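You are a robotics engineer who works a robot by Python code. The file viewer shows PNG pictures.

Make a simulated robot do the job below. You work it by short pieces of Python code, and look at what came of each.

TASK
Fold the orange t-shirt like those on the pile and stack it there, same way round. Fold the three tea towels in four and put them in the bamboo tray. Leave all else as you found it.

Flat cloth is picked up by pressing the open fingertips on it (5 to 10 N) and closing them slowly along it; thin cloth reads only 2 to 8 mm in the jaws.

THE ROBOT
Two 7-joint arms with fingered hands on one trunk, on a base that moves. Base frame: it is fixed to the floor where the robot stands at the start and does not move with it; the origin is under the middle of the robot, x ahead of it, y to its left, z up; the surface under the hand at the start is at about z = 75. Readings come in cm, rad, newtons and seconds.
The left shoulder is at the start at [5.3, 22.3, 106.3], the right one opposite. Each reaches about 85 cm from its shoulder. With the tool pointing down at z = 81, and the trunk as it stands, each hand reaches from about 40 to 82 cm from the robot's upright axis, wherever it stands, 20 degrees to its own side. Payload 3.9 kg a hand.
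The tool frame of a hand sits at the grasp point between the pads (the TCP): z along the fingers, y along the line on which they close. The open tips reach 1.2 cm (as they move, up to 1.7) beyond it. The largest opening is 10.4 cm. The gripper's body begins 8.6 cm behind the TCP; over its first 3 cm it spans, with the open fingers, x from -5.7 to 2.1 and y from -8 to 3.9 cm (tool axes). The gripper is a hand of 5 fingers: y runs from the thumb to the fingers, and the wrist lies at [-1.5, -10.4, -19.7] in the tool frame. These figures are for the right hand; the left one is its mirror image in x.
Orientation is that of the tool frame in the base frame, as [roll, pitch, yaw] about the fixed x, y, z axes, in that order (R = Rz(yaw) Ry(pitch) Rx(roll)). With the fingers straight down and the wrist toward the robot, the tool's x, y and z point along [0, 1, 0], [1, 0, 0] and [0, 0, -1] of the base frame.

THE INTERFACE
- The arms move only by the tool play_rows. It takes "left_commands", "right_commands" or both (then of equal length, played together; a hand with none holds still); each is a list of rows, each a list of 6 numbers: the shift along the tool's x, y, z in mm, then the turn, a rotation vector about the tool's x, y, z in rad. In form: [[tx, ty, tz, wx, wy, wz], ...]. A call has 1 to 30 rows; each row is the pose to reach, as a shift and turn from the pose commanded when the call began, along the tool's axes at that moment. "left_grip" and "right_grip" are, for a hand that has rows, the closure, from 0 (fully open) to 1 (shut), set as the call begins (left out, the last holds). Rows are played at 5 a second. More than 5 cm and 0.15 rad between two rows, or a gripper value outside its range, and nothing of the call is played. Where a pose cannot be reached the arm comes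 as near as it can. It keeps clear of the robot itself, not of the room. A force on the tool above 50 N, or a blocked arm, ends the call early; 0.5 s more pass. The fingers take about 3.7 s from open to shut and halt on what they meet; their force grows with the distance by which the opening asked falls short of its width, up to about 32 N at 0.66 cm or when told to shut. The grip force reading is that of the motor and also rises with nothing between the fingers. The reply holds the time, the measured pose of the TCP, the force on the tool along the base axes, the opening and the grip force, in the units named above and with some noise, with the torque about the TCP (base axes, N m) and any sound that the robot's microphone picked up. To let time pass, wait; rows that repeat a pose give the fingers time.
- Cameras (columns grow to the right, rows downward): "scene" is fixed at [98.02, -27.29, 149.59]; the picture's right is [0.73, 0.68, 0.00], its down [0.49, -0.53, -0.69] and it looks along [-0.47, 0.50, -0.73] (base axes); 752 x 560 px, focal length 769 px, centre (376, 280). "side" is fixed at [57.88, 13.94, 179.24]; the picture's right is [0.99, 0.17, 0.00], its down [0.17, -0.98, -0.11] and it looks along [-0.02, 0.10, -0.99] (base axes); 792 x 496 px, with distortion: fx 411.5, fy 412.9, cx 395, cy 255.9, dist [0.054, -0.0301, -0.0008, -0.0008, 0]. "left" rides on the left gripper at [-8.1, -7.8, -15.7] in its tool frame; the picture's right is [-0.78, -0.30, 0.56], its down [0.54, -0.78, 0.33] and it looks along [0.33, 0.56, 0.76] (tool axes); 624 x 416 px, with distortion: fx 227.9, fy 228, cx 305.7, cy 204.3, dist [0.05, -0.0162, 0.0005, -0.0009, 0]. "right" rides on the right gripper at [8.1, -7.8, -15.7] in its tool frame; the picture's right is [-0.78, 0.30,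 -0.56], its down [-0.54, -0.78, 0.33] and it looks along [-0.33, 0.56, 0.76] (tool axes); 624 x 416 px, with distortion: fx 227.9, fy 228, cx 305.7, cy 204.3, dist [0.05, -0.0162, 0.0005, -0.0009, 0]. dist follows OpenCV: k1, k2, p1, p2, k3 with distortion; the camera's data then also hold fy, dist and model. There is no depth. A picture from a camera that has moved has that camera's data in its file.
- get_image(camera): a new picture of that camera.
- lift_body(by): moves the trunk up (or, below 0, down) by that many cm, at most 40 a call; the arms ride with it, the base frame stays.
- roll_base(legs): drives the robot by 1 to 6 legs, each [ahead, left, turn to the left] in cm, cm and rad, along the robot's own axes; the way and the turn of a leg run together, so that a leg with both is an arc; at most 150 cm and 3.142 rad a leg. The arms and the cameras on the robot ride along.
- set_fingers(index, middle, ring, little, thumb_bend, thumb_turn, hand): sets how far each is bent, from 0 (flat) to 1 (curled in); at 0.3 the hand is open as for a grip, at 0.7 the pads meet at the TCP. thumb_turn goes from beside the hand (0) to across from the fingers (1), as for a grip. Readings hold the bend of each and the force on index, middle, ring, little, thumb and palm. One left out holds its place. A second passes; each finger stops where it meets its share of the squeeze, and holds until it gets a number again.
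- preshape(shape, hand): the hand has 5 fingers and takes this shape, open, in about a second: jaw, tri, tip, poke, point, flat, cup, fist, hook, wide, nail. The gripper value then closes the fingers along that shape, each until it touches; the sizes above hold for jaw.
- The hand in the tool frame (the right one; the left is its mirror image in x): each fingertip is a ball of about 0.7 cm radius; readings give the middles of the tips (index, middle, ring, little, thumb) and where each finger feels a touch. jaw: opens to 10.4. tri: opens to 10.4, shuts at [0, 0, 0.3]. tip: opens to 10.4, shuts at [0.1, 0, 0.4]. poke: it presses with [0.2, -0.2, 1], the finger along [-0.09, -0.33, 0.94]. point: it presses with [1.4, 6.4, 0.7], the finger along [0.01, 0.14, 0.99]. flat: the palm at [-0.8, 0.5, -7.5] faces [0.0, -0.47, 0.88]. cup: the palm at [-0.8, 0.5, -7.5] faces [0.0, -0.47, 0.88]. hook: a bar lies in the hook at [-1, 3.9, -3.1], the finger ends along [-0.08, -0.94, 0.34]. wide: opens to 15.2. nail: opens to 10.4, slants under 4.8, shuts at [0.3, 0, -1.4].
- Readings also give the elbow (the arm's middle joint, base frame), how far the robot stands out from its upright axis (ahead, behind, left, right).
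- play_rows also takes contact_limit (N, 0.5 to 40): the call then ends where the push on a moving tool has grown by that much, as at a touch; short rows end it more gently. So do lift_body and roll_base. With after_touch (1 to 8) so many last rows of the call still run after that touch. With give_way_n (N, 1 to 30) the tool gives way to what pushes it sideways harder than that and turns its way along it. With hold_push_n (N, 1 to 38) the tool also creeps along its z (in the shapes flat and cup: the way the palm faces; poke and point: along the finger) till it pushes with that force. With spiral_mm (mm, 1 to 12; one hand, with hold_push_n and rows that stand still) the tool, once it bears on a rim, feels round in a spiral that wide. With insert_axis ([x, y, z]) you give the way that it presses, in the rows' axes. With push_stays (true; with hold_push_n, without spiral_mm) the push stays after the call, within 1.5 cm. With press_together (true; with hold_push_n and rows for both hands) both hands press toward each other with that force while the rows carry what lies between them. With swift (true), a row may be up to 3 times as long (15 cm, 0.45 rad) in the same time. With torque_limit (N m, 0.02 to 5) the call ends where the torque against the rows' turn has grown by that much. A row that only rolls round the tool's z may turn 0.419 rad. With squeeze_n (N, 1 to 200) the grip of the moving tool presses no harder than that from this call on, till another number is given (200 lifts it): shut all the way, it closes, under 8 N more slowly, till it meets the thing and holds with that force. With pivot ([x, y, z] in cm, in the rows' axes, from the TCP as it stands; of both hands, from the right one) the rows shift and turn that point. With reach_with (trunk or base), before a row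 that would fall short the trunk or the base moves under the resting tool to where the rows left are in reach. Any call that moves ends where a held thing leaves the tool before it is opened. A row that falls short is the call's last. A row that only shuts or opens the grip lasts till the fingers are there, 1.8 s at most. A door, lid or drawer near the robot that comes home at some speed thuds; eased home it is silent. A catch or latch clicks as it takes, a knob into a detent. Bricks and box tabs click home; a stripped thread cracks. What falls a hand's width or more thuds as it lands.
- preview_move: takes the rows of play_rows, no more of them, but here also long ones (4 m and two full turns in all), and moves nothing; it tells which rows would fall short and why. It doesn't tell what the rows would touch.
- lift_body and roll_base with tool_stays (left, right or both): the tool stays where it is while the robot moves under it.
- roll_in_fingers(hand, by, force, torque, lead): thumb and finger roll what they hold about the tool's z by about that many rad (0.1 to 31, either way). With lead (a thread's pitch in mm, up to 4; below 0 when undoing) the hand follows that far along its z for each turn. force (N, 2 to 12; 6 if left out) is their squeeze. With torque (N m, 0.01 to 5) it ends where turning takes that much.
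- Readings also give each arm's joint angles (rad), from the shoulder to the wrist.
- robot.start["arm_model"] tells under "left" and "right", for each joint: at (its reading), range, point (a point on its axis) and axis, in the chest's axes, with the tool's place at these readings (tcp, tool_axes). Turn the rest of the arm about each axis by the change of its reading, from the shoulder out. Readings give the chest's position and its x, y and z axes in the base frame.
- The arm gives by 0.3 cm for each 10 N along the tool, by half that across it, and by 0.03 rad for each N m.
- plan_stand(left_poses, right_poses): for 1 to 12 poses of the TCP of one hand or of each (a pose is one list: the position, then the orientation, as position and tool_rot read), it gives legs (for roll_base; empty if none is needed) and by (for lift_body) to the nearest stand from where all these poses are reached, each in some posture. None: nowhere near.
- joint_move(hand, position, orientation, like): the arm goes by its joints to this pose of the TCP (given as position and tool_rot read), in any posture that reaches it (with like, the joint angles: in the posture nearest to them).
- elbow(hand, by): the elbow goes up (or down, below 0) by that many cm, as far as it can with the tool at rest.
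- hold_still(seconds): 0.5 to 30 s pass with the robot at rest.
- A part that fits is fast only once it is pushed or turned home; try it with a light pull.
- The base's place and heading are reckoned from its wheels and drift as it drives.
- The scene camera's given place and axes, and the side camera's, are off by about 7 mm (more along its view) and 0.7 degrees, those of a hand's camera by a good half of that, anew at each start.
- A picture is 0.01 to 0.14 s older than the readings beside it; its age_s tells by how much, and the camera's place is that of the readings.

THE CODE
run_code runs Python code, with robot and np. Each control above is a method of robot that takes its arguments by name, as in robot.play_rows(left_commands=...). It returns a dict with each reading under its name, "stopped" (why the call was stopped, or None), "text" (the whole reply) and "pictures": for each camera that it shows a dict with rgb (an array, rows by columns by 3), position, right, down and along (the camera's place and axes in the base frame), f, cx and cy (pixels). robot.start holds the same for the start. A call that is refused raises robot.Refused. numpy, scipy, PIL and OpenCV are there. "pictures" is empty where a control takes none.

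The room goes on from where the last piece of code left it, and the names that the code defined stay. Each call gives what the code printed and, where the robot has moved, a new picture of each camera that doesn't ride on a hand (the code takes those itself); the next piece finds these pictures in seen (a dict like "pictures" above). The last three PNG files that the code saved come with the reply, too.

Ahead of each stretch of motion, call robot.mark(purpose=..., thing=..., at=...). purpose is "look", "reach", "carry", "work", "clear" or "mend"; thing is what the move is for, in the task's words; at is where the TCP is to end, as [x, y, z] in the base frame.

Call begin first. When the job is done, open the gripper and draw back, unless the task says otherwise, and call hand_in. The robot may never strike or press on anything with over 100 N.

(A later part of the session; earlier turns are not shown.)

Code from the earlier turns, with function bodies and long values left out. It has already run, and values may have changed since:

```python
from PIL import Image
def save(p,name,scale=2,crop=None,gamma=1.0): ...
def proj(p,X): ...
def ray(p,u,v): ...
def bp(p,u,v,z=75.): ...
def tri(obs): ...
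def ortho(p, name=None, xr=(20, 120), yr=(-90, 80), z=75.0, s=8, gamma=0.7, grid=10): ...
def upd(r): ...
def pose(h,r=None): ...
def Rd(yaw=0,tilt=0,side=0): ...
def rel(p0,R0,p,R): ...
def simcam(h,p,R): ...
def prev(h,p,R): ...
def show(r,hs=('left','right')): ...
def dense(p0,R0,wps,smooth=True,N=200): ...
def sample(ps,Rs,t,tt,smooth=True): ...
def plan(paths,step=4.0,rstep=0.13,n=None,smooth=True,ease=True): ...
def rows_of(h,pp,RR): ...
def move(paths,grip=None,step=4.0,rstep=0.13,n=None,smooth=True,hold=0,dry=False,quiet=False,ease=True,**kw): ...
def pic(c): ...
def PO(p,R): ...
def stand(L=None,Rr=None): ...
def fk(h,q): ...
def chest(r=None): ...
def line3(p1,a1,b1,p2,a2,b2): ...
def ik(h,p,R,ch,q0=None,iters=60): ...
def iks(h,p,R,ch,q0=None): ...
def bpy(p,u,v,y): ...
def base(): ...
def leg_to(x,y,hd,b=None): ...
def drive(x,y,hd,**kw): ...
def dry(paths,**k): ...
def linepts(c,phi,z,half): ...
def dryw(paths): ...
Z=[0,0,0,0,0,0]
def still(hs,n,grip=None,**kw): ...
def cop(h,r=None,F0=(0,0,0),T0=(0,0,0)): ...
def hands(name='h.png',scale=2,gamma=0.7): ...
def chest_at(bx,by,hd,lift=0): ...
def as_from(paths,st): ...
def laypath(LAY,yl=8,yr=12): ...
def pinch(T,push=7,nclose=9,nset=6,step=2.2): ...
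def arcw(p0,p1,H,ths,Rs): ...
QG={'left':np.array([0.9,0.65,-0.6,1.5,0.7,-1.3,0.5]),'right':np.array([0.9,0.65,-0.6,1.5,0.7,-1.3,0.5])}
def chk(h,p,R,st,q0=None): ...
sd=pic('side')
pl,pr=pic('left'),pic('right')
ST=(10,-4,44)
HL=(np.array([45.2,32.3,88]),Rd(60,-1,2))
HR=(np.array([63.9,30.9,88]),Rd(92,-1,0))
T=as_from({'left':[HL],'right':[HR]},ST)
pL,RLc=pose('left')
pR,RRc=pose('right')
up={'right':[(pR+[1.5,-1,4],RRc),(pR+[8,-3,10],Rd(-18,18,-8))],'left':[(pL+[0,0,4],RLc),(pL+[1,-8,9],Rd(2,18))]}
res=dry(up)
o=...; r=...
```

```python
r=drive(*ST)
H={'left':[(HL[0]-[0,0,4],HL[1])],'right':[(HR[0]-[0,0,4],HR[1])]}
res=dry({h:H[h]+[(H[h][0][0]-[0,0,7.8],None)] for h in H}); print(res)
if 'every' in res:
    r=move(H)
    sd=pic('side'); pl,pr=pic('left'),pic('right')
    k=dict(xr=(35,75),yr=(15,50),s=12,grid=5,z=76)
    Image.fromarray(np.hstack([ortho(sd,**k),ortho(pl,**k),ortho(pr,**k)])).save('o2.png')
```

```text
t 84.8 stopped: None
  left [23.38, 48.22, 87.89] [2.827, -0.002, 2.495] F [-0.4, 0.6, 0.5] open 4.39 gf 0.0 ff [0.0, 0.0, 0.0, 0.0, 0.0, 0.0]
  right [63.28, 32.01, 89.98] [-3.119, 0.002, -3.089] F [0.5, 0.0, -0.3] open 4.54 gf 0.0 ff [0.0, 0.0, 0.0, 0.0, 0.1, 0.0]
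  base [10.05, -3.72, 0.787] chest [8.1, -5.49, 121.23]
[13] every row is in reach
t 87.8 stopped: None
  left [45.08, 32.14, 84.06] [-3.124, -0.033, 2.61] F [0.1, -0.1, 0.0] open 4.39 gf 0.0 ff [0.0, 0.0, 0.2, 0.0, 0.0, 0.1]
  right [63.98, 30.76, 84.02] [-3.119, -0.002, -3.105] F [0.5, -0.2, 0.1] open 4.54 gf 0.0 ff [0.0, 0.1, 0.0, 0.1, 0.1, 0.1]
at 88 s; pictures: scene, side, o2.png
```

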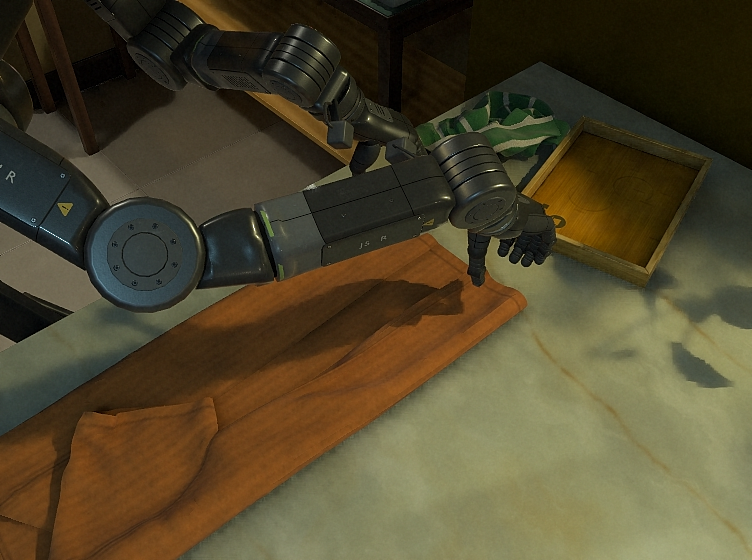

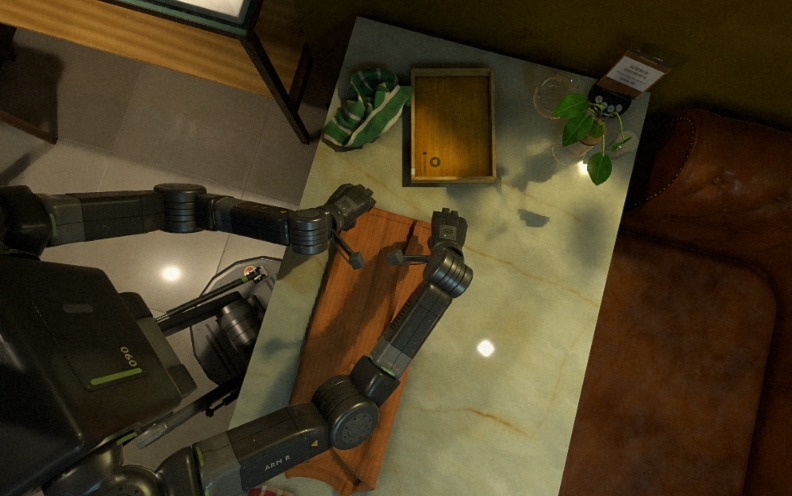

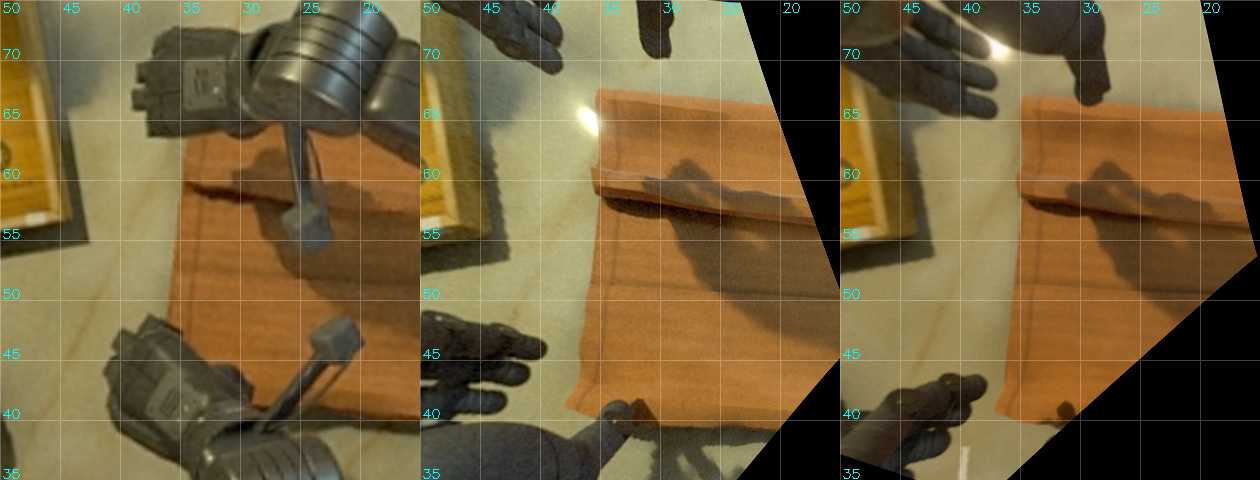

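```python
r=pinch({'left':([44.3,32.4,77.8],Rd(60,-1,2)),'right':([63.0,31.1,77.8],Rd(92,-1,0))},push=8,nclose=11,nset=7)
pl,pr=hands()
```

```text
t 91.3 stopped: None
  left [44.23, 32.47, 76.59] [-3.131, -0.031, 2.621] F [-0.1, 0.5, 7.1] open 4.43 gf 0.1 ff [0.0, 0.0, 0.1, 0.0, 0.0, 0.0]
  right [62.93, 31.33, 76.55] [-3.14, 0.007, -3.105] F [0.5, -0.9, 8.3] open 4.43 gf 0.0 ff [0.1, 0.1, 0.0, 0.1, 0.0, 0.1]
  cop left [0.3 0.9 0. ]
  cop right [ 0.7  2.7 -0. ]
t 96.5 stopped: None
  left [44.27, 32.48, 76.64] [-3.128, -0.03, 2.619] F [-0.7, -0.4, 9.1] open 0.0 gf 31.6 ff [0.0, 0.0, 0.0, 0.1, 0.0, 0.0]
  right [62.9, 31.37, 76.6] [-3.136, 0.007, -3.105] F [-0.2, 1.0, 7.3] open 0.0 gf 32.0 ff [0.0, 0.0, 0.0, 0.0, 0.0, 0.0]
at 96 s; pictures: scene, side, h.png
```

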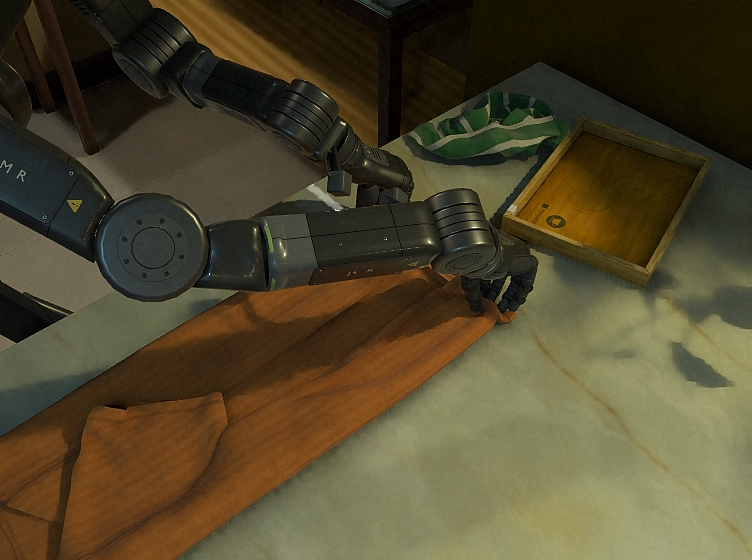

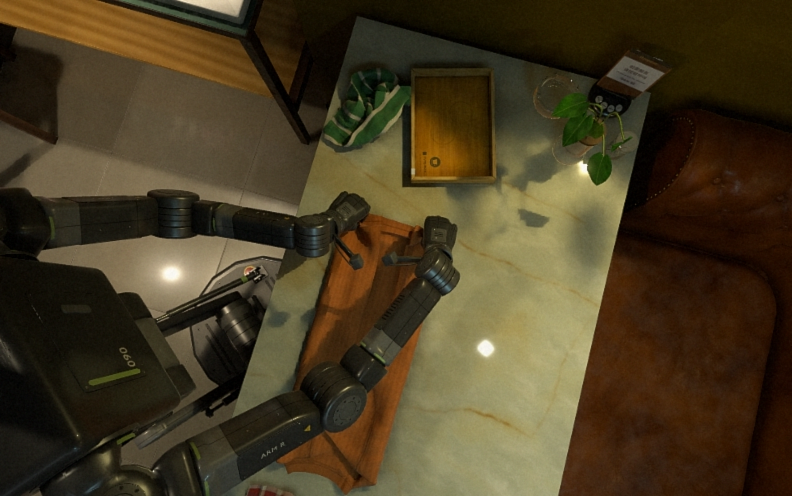

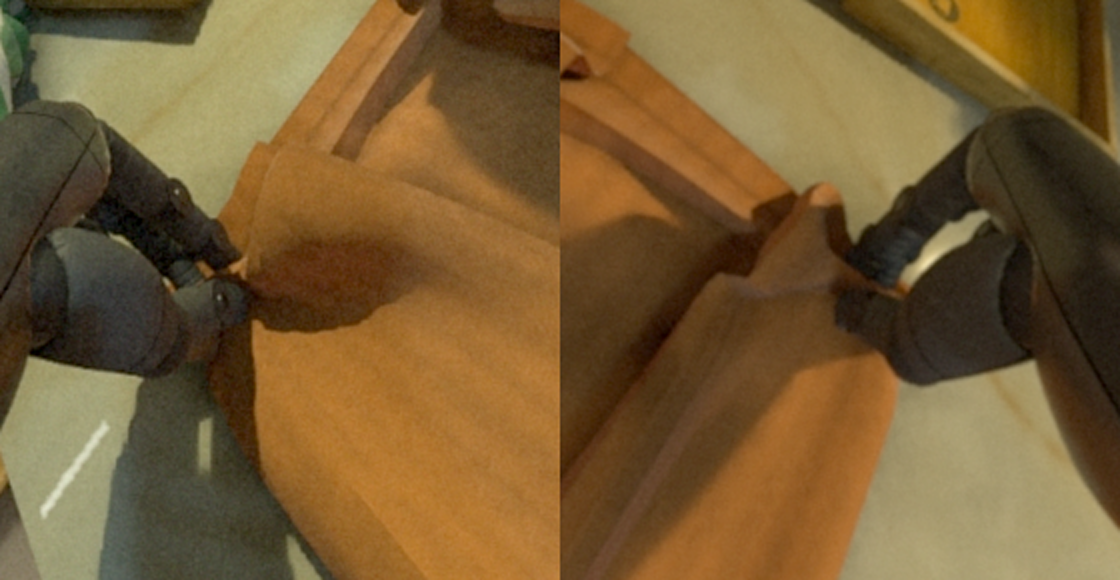

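```python
pL,_=pose('left');pR,_=pose('right'); u=np.array([-0.101,-0.995,0]); zz=np.array([0,0,1.])
gL,gR=pL.copy(),pR.copy()
def W(s,h,t,yl=60,yr=92,wd=0.3): return (gL+u*s+zz*h-[wd,0,0],Rd(yl,t,2)),(gR+u*s+zz*h+[wd,0,0],Rd(yr,t))
def both(L): return {'left':[a for a,b in L],'right':[b for a,b in L]}
P1_=both([W(1.5,4,3),W(5,9.5,8),W(9,13,12)])
b,h0=base(); nb=b+u[:2]*39
P2_=both([W(51.5,8,18,55),W(53.5,2.8,24,52)])
t2=as_from(P2_,(nb[0],nb[1],np.degrees(h0)))
res=dry({h:P1_[h]+t2[h] for h in P1_},step=2.5); print(res)
print(chk('left',[42,3,77],Rd(62),(*nb,45,14)),chk('right',[60.5,1.5,77],Rd(90),(*nb,45,14)))
if 'every' in res:
    robot.mark(purpose='work',thing='orange t-shirt',at=[float(v) for v in P2_['right'][-1][0]])
    r=move(P1_,step=2.2)
    pl,pr=pic('left'),pic('right')
    save(np.hstack([pl['rgb'],pr['rgb']]),'h.png',1.25,gamma=0.7)
```

```text
[15] every row is in reach
l e0.0 m0.53(j2) el[ 6. -8. 97.] r e4.6 m0.36(j4) el[ 44. -36. 106.]
t 98.7 stopped: None
  left [43.14, 23.48, 89.22] [2.934, -0.039, 2.628] F [-0.1, 0.6, 0.2] open 0.0 gf 31.9 ff [0.0, 0.1, 0.0, 0.0, 0.0, 0.0]
  right [62.35, 22.31, 89.08] [2.936, -0.005, -3.111] F [-0.2, 0.4, -0.5] open 0.0 gf 31.6 ff [0.0, 0.0, 0.0, 0.0, 0.1, 0.0]
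at 99 s; pictures: scene, side, h.png
```

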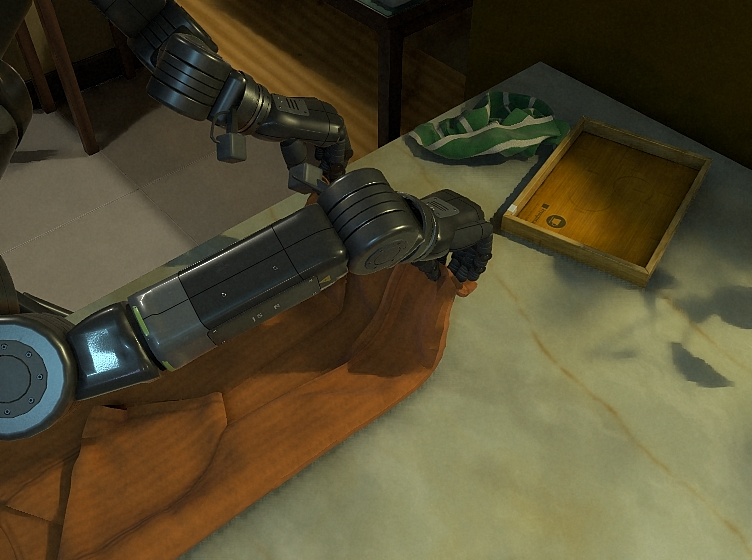

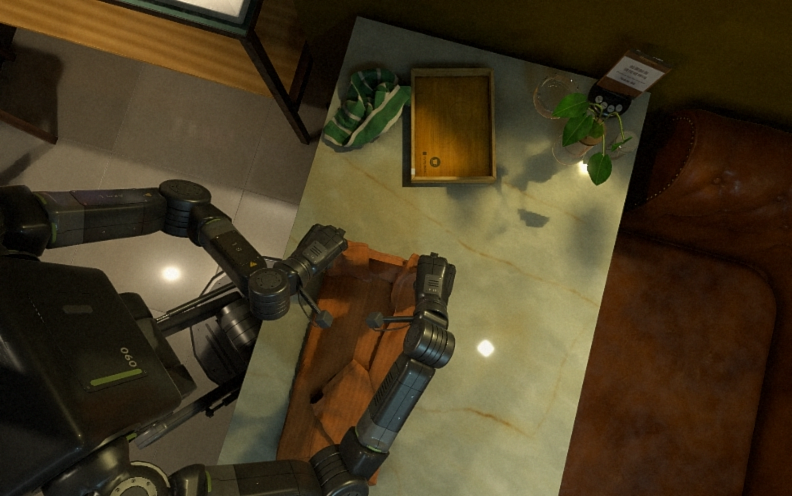

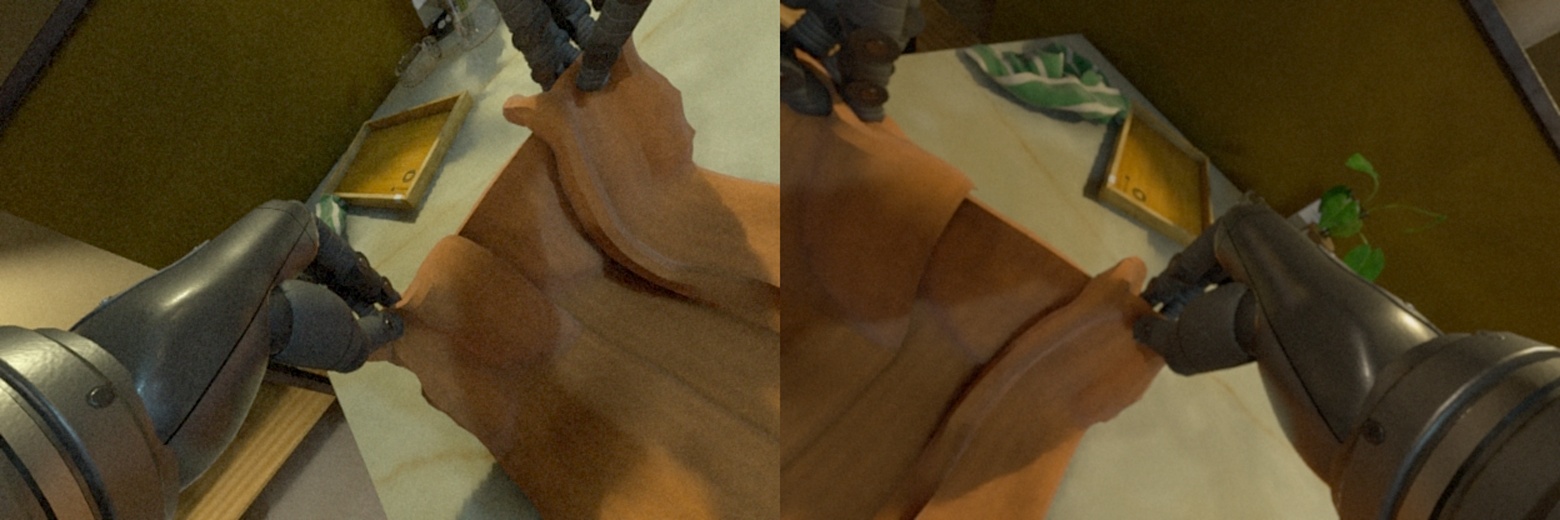

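```python
r=drive(nb[0],nb[1],np.degrees(h0))
sd=pic('side'); pl,pr=pic('left'),pic('right')
save(np.hstack([pl['rgb'],pr['rgb']]),'h.png',1.25,gamma=0.7)
k=dict(xr=(28,72),yr=(-40,20),s=10,grid=5,z=76)
Image.fromarray(np.hstack([ortho(sd,**k),ortho(pr,**k)])).save('o2.png')
```

```text
t 102.1 stopped: None
  left [38.84, -14.97, 89.19] [2.936, -0.039, 2.633] F [0.5, 0.6, 0.2] open 0.0 gf 31.8 ff [0.0, 0.0, 0.0, 0.1, 0.0, 0.0]
  right [58.05, -16.02, 89.05] [2.936, -0.007, -3.105] F [0.2, 0.0, -0.1] open 0.0 gf 31.8 ff [0.0, 0.0, 0.0, 0.0, 0.0, 0.0]
  base [5.63, -42.87, 0.796] chest [4.1, -44.37, 121.23]
at 102 s; pictures: scene, side, h.png, o2.png
```

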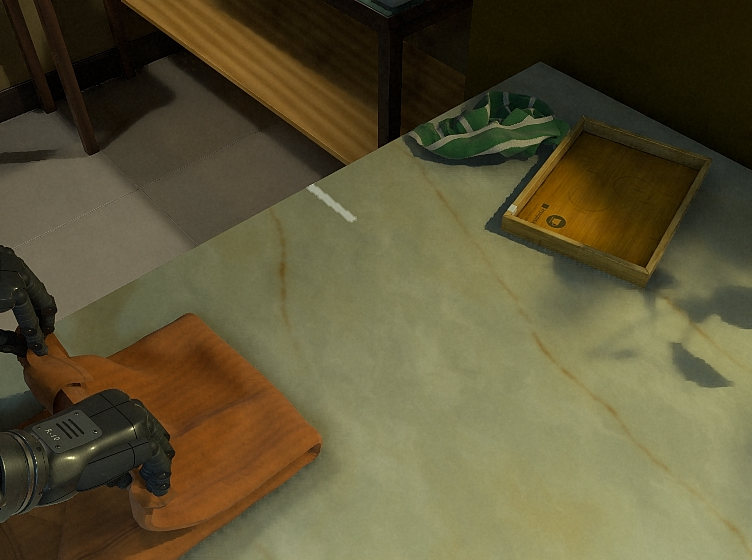

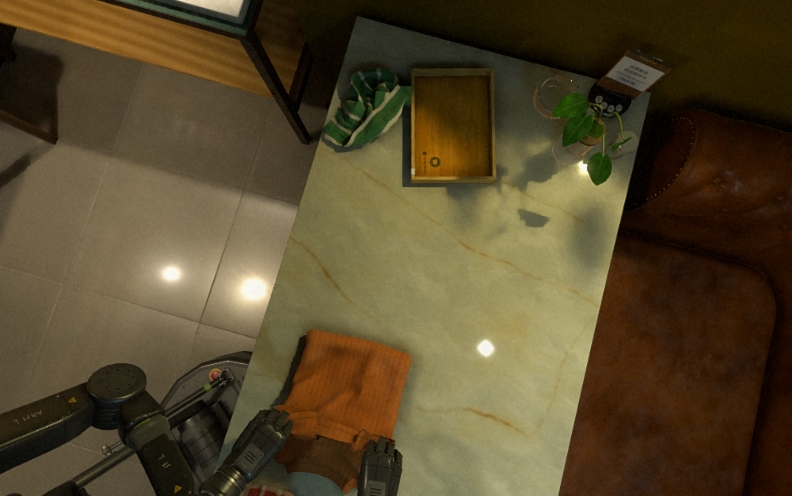

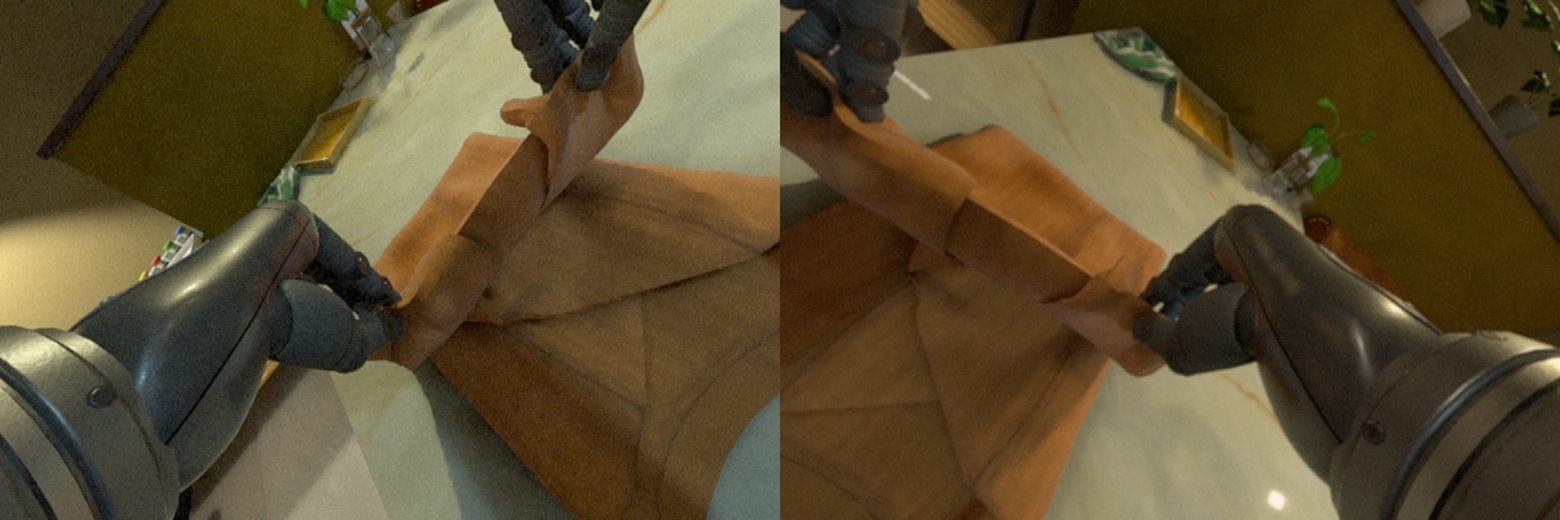

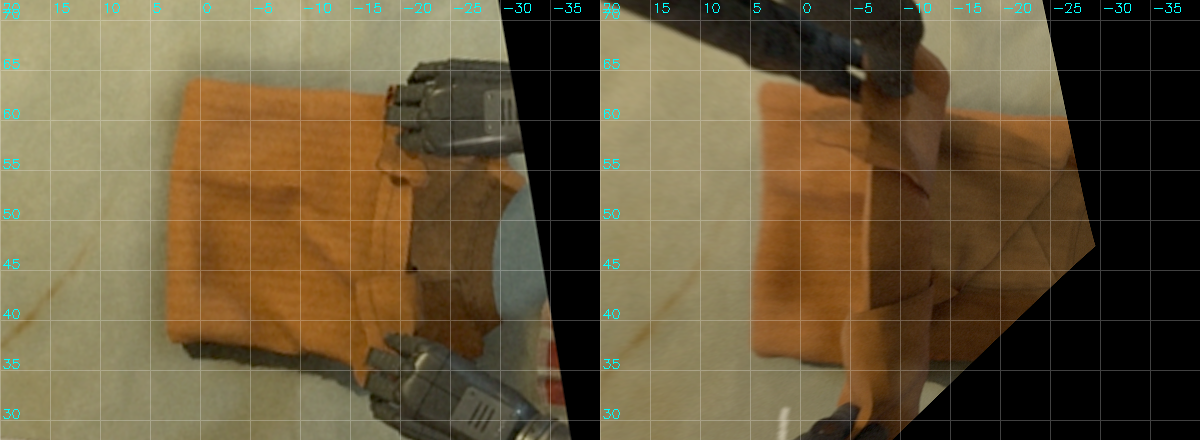

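```python
P2_={'left':[([38.4,-19.5,84.5],Rd(56,19,2)),([38.2,-22,79.6],Rd(52,26,2))],'right':[([57.6,-20.8,84.5],Rd(92,19)),([57.4,-23.3,79.6],Rd(90,28))]}
C1={'left':[([37.3,-27.5,80.4],Rd(52,26,2)),([36.5,-29,86],Rd(54,20,2))],'right':[([56.8,-29,80.4],Rd(90,28)),([56.5,-30.5,86],Rd(90,20))]}
res=dry({h:P2_[h]+C1[h] for h in P2_},step=2); print(res)
if 'every' in res:
    r=move(P2_,step=2)
    sd=pic('side'); pl,pr=pic('left'),pic('right')
    save(np.hstack([pl['rgb'],pr['rgb']]),'h.png',1.25,gamma=0.7)
```

```text
[18] every row is in reach
t 104.6 stopped: None
  left [38.16, -22.09, 79.64] [2.689, -0.033, 2.489] F [-0.3, 1.2, 1.2] open 0.0 gf 32.5 ff [0.0, 0.1, 0.0, 0.0, 0.0, 0.0]
  right [57.37, -23.37, 79.61] [2.649, 0.002, 3.141] F [0.1, -0.2, 0.2] open 0.0 gf 31.9 ff [0.0, 0.0, 0.0, 0.1, 0.0, 0.0]
at 105 s; pictures: scene, side, h.png
```

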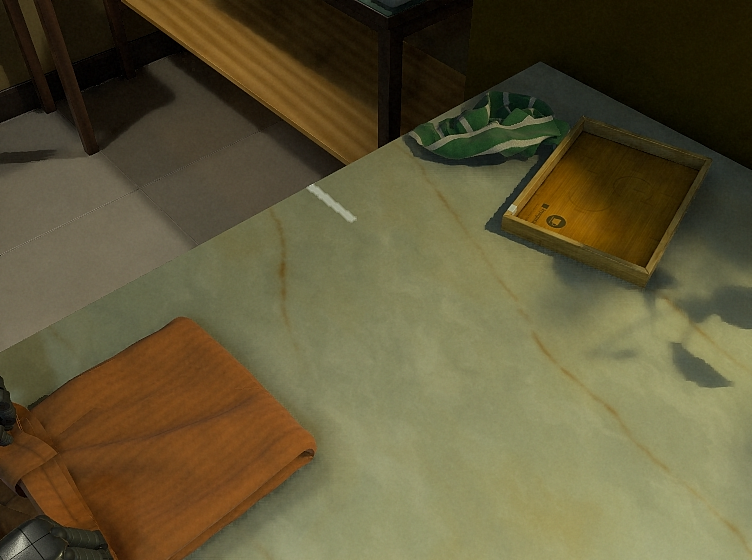

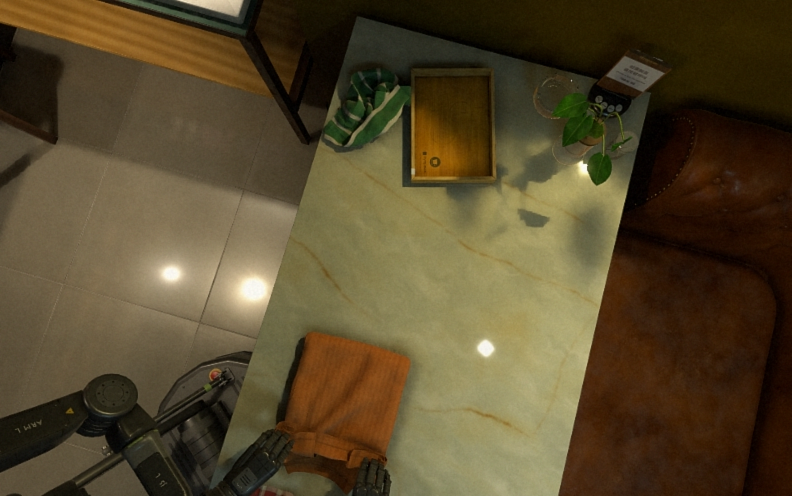

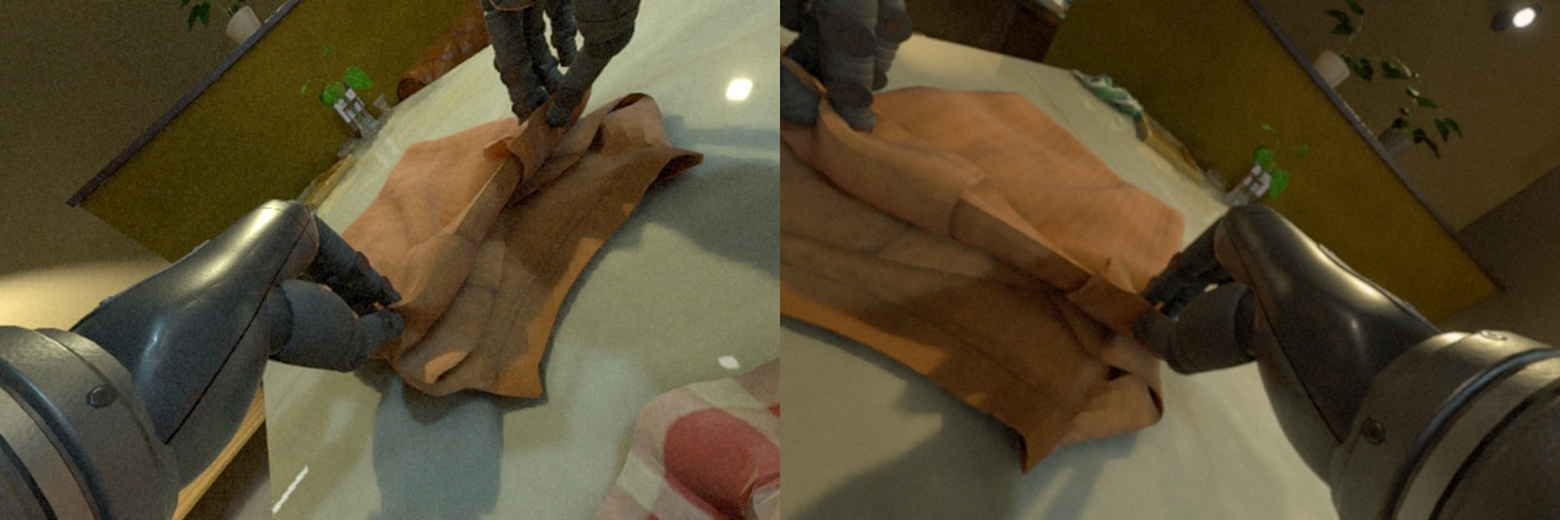

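```python
robot.mark(purpose='clear',thing='orange t-shirt',at=[56.5,-30.5,86])
r=still(['left','right'],4,grip=0.72)
C1={'left':[([38.0,-24,79.5],Rd(54,18,2)),([37.3,-29.5,79.5],Rd(56,14,2)),([37,-30,86],Rd(58,12,2))],'right':[([57.2,-25,79.5],Rd(90,19)),([56.6,-31,79.5],Rd(90,14)),([56.5,-31.5,86],Rd(90,12))]}
res=dry(C1,step=1.8); print(res)
if 'every' in res:
    r=move(C1,step=1.8)
    sd=pic('side'); pl,pr=pic('left'),pic('right')
    save(np.hstack([pl['rgb'],pr['rgb']]),'h.png',1.25,gamma=0.7)
    k=dict(xr=(28,72),yr=(-40,12),s=12,grid=5,z=76.5)
    Image.fromarray(np.hstack([ortho(sd,**k),ortho(pr,**k)])).save('o2.png')
```

```text
t 107.0 stopped: None
  left [38.23, -22.01, 79.67] [2.689, -0.033, 2.489] F [-0.8, 1.0, 0.7] open 3.19 gf 0.1 ff [0.1, 0.0, 0.0, 0.0, 0.1, 0.0]
  right [57.38, -23.35, 79.61] [2.649, 0.002, 3.141] F [0.5, 0.0, 0.1] open 2.81 gf 0.1 ff [0.1, 0.0, 0.1, 0.0, 0.1, 0.1]
[16] every row is in reach
t 111.7 stopped: None
  left [36.99, -29.97, 85.94] [2.927, -0.032, 2.594] F [-0.5, 0.7, 0.5] open 2.96 gf 0.0 ff [0.1, 0.0, 0.0, 0.0, 0.0, 0.0]
  right [56.58, -31.44, 86.01] [2.932, 0.0, 3.14] F [0.3, 0.1, 0.0] open 2.81 gf 0.0 ff [0.1, 0.1, 0.1, 0.0, 0.0, 0.0]
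at 112 s; pictures: scene, side, h.png, o2.png
```

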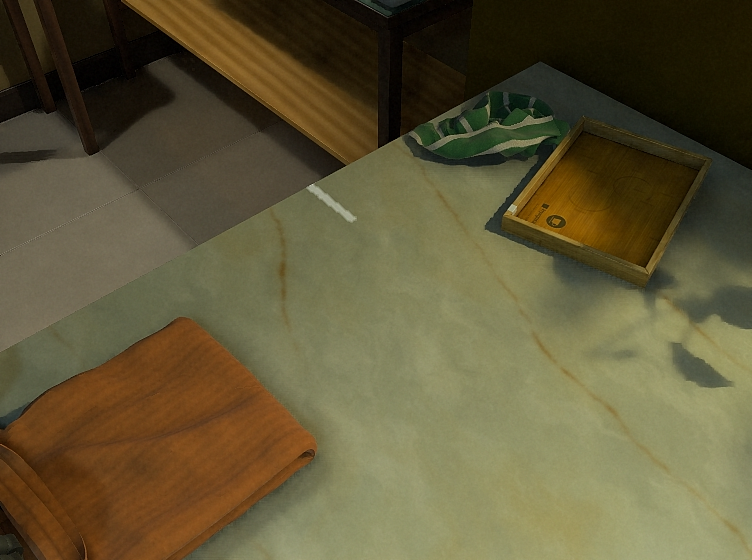

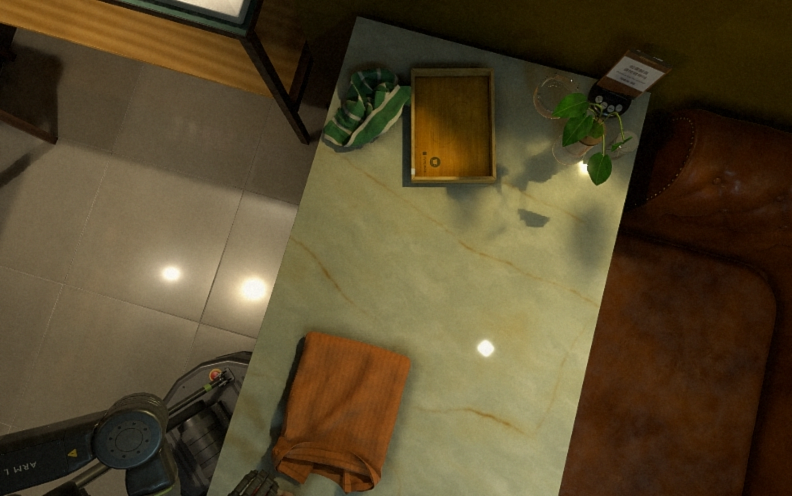

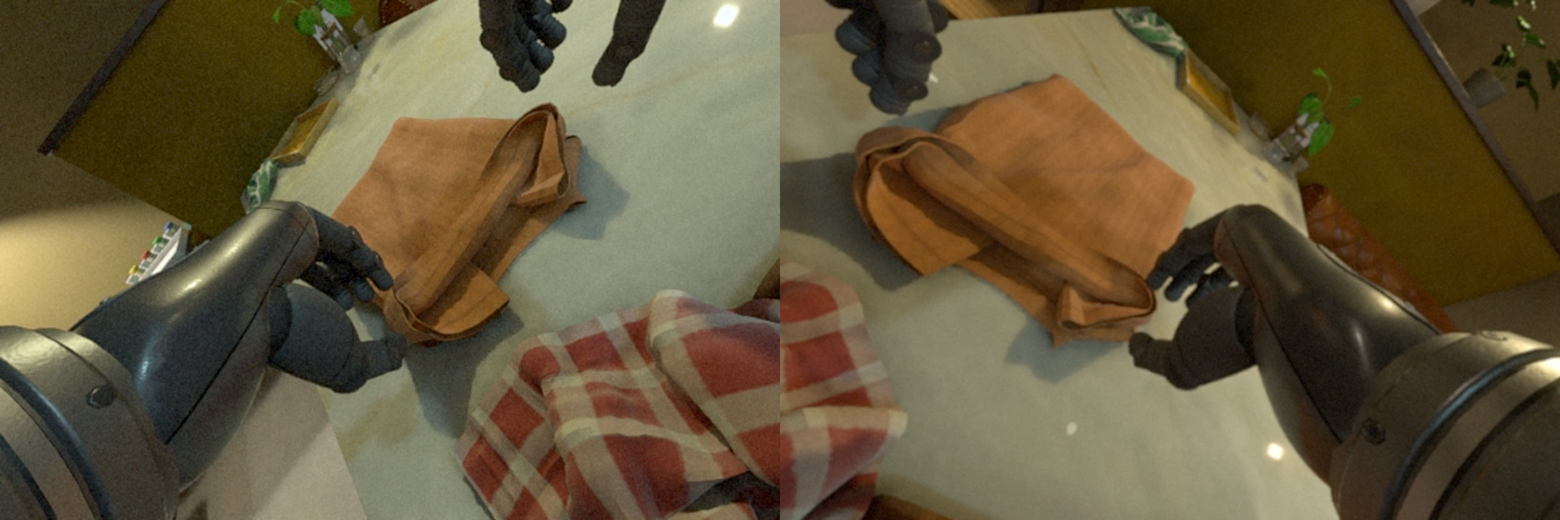

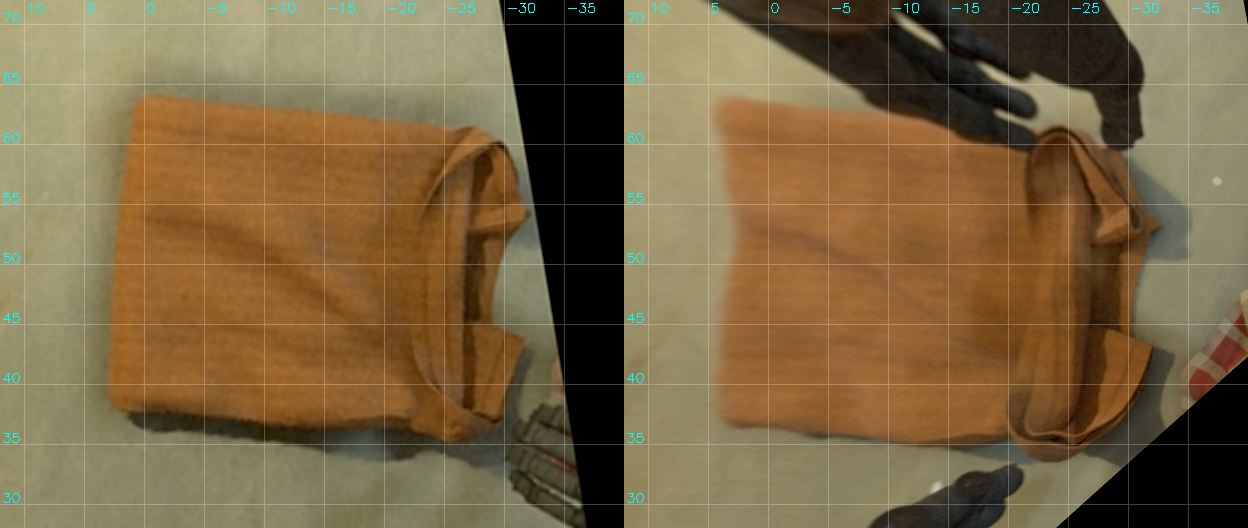

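```python
GL=(np.array([41.0,1.8,77.0]),Rd(64,-3,2)); GR=(np.array([59.3,-0.1,77.0]),Rd(92,-3,0))
print(dry({'left':[(GL[0]+[0,0,8],GL[1]),GL],'right':[(GR[0]+[0,0,8],GR[1]),GR]}))
for lf in [14,10,7]: print(lf,chk('left',*GL,(5.6,-42.9,45.6,lf)),chk('right',*GR,(5.6,-42.9,45.6,lf)))
H={'left':[(GL[0]+[0,0,14],GL[1])],'right':[(GR[0]+[0,0,14],GR[1])]}
res=dry(H); print(res)
if 'every' in res:
    robot.mark(purpose='reach',thing='orange t-shirt',at=[float(v) for v in GR[0]])
    r=move(H,grip={'left':0.6,'right':0.6})
    r=upd(robot.lift_body(by=-7)); show(r); print(r['chest position'],r['chest axes'][0])
    sd=pic('side'); pl,pr=pic('left'),pic('right')
    k=dict(xr=(30,70),yr=(-15,15),s=14,grid=5,z=76.5)
    Image.fromarray(np.hstack([ortho(sd,**k),ortho(pl,**k),ortho(pr,**k)])).save('o2.png')
```

```text
[15] right hand would fall short: row 12, 13, 14, 15 (row 12: the arm is stretched; short by 0.6 cm and 0.017 rad; the last pose is in reach with the trunk moved by -15.0 cm; with reach_with the robot looks for a place from which the rows are in reach)
14 l e0.0 m0.50(j2) el[ 6. -8. 98.] r e3.8 m0.35(j4) el[ 43. -36. 106.]
10 l e0.0 m0.51(j6) el[ 6. -7. 94.] r e0.3 m0.11(j4) el[ 43. -32. 106.]
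7 l e0.0 m0.41(j6) el[ 6. -5. 92.] r e0.0 m0.49(j2) el[ 46. -36. 101.]
[10] every row is in reach
t 114.8 stopped: None
  left [40.97, 1.91, 90.91] [-3.086, -0.033, 2.682] F [0.0, 0.1, 0.3] open 4.07 gf 0.0 ff [0.0, 0.0, 0.1, 0.0, 0.1, 0.0]
  right [59.2, -0.12, 90.82] [-3.082, 0.0, -3.105] F [0.4, 0.0, -0.1] open 3.84 gf 0.0 ff [0.0, 0.1, 0.0, 0.0, 0.1, 0.0]
t 116.3 stopped: None
  left [41.0, 1.85, 83.96] [-3.08, -0.033, 2.682] F [0.2, 0.0, 0.2] open 4.07 gf 0.2 ff [0.0, 0.0, 0.0, 0.0, 0.0, 0.0]
  right [59.18, -0.17, 84.02] [-3.084, -0.002, -3.105] F [0.4, 0.3, 0.1] open 3.84 gf 0.2 ff [0.0, 0.0, 0.1, 0.0, 0.0, 0.0]
[5.1, -43.12, 114.15] [0.701, 0.7098, -0.0688]
at 116 s; pictures: scene, side, o2.png
```

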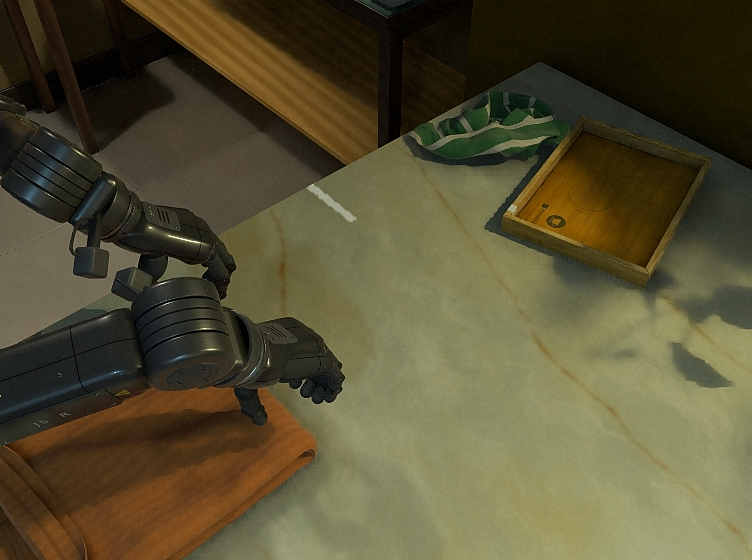

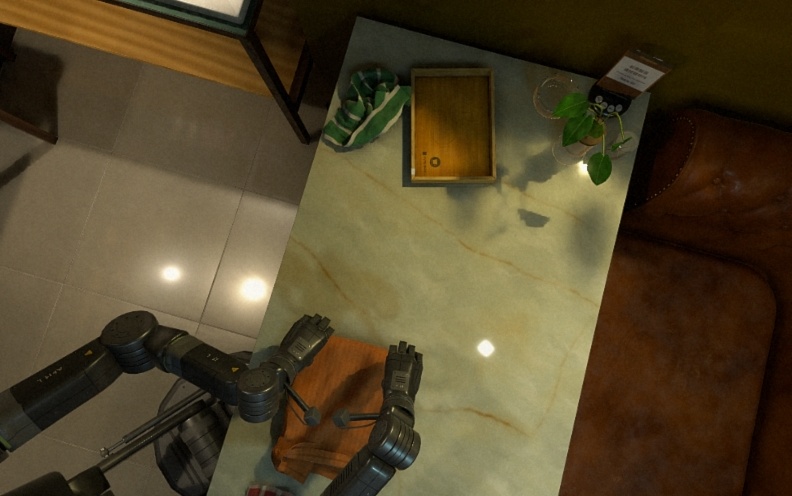

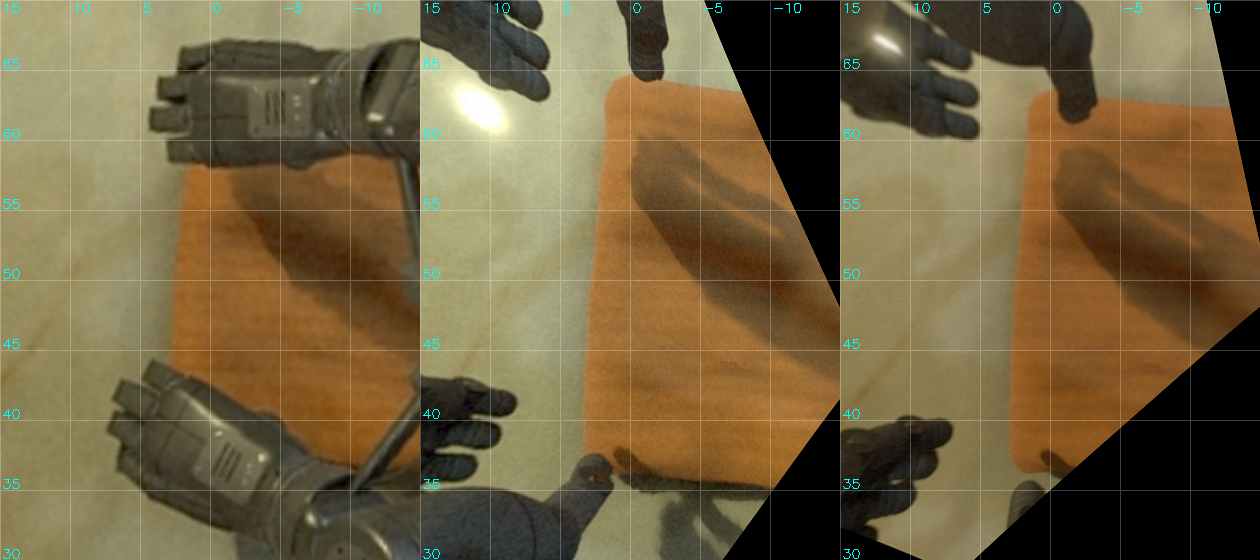

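```python
T={'left':([40.6,1.0,78.4],Rd(70,-8,2)),'right':([59.4,-0.5,78.4],Rd(94,-8,0))}
res=dry({h:[T[h],(np.array(T[h][0])-[0,0,1.8],None)] for h in T}); print(res)
if 'every' in res:
    r=pinch(T,push=8,nclose=11,nset=8)
    print(r['left_fingertips'],r['right_fingertips'])
    pl,pr=hands()
```

```text
[2] every row is in reach
t 120.1 stopped: None
  left [40.47, 0.86, 76.58] [-3.016, -0.029, 2.792] F [-0.1, 1.1, 7.4] open 4.26 gf 0.1 ff [4.6, 0.0, 0.0, 0.1, 0.0, 0.0]
  right [59.43, -0.57, 76.54] [-3.012, 0.002, -3.075] F [1.0, 1.4, 7.1] open 4.18 gf 0.1 ff [3.4, 0.0, 0.0, 0.1, 0.0, 0.1]
  cop left [ 0.2  1.4 -0.2]
  cop right [ 1.5 -0.4  0.1]
t 125.0 stopped: None
  left [40.55, 0.68, 76.54] [-3.009, -0.029, 2.792] F [1.9, -0.2, 7.9] open 0.0 gf 31.9 ff [0.1, 0.1, 0.0, 0.0, 0.0, 0.0]
  right [59.37, -0.75, 76.5] [-3.004, 0.002, -3.077] F [-1.6, -0.5, 8.2] open 0.0 gf 32.2 ff [0.0, 0.0, 0.0, 0.1, 0.0, 0.0]
[[-0.59, 0.26, 0.4], [1.19, 0.11, 0.53], [2.82, 0.01, 0.0], [4.27, 0.09, -1.29], [0.04, -1.78, 0.31]] [[0.69, 0.21, 0.37], [-1.25, 0.07, 0.44], [-2.72, 0.07, 0.09], [-4.29, 0.22, -1.19], [0.0, -1.82, 0.25]]
at 125 s; pictures: scene, side, h.png
```

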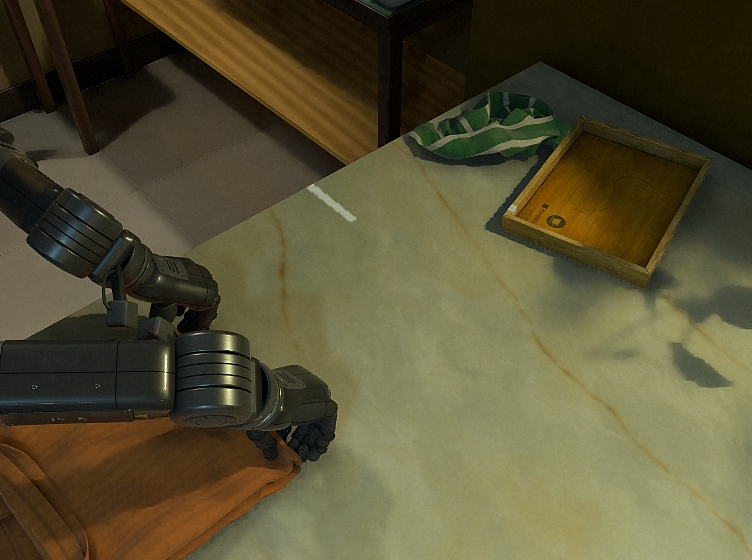

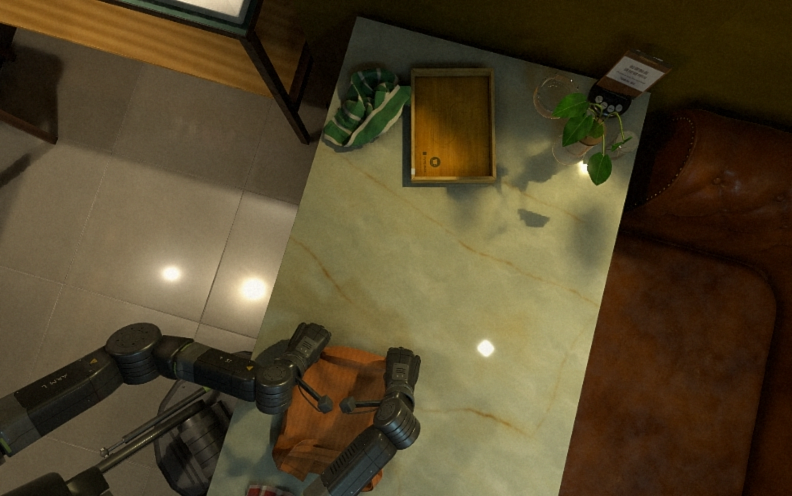

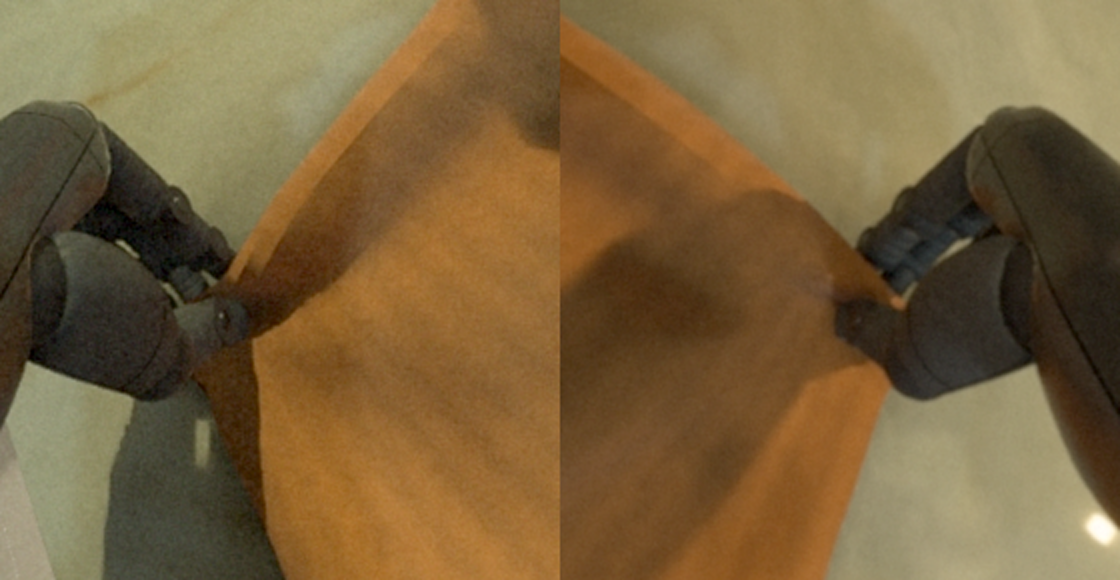

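```python
pL,_=pose('left');pR,_=pose('right'); half=np.linalg.norm(pL-pR)/2+0.15; c0=(pL+pR)[:2]/2
phi0=np.degrees(np.arctan2(*(pL-pR)[[1,0]])); print(half,c0,phi0)
def hp(c,phi,z,tl,toeL=16,toeR=9):
    l,rr=linepts(c,phi,z,half); return (l,Rd(phi-90-toeL,tl,2)),(rr,Rd(phi-90+toeR,tl))
U=both([hp(c0+[0,-1],phi0,81,-3),hp(c0+[-0.5,-5],phi0,92,8),hp(c0+[-1,-8],phi0-2,106,20),hp(c0+[-1,-8],phi0-12,117,30,14,12)])
res=dry(U,step=2.5); print(res)
if 'every' in res:
    robot.mark(purpose='carry',thing='orange t-shirt',at=[49,-68,81])
    r=move(U,step=2.5)
    pl,pr=pic('left'),pic('right')
    save(np.hstack([pl['rgb'],pr['rgb']]),'h.png',1.25,gamma=0.7)
```

```text
9.587146019851552 [ 4.996e+01 -3.500e-02] 175.65484426283115
[21] every row is in reach
t 133.7 stopped: None
  left [39.89, -5.41, 116.55] [2.619, -0.039, 2.63] F [0.0, 0.8, 0.6] open 0.0 gf 32.0 ff [0.1, 0.1, 0.1, 0.1, 0.0, 0.0]
  right [58.25, -10.72, 116.55] [2.622, -0.001, 3.073] F [-0.5, 0.1, -1.1] open 0.0 gf 32.1 ff [0.0, 0.1, 0.1, 0.1, 0.0, 0.0]
at 134 s; pictures: scene, side, h.png
```

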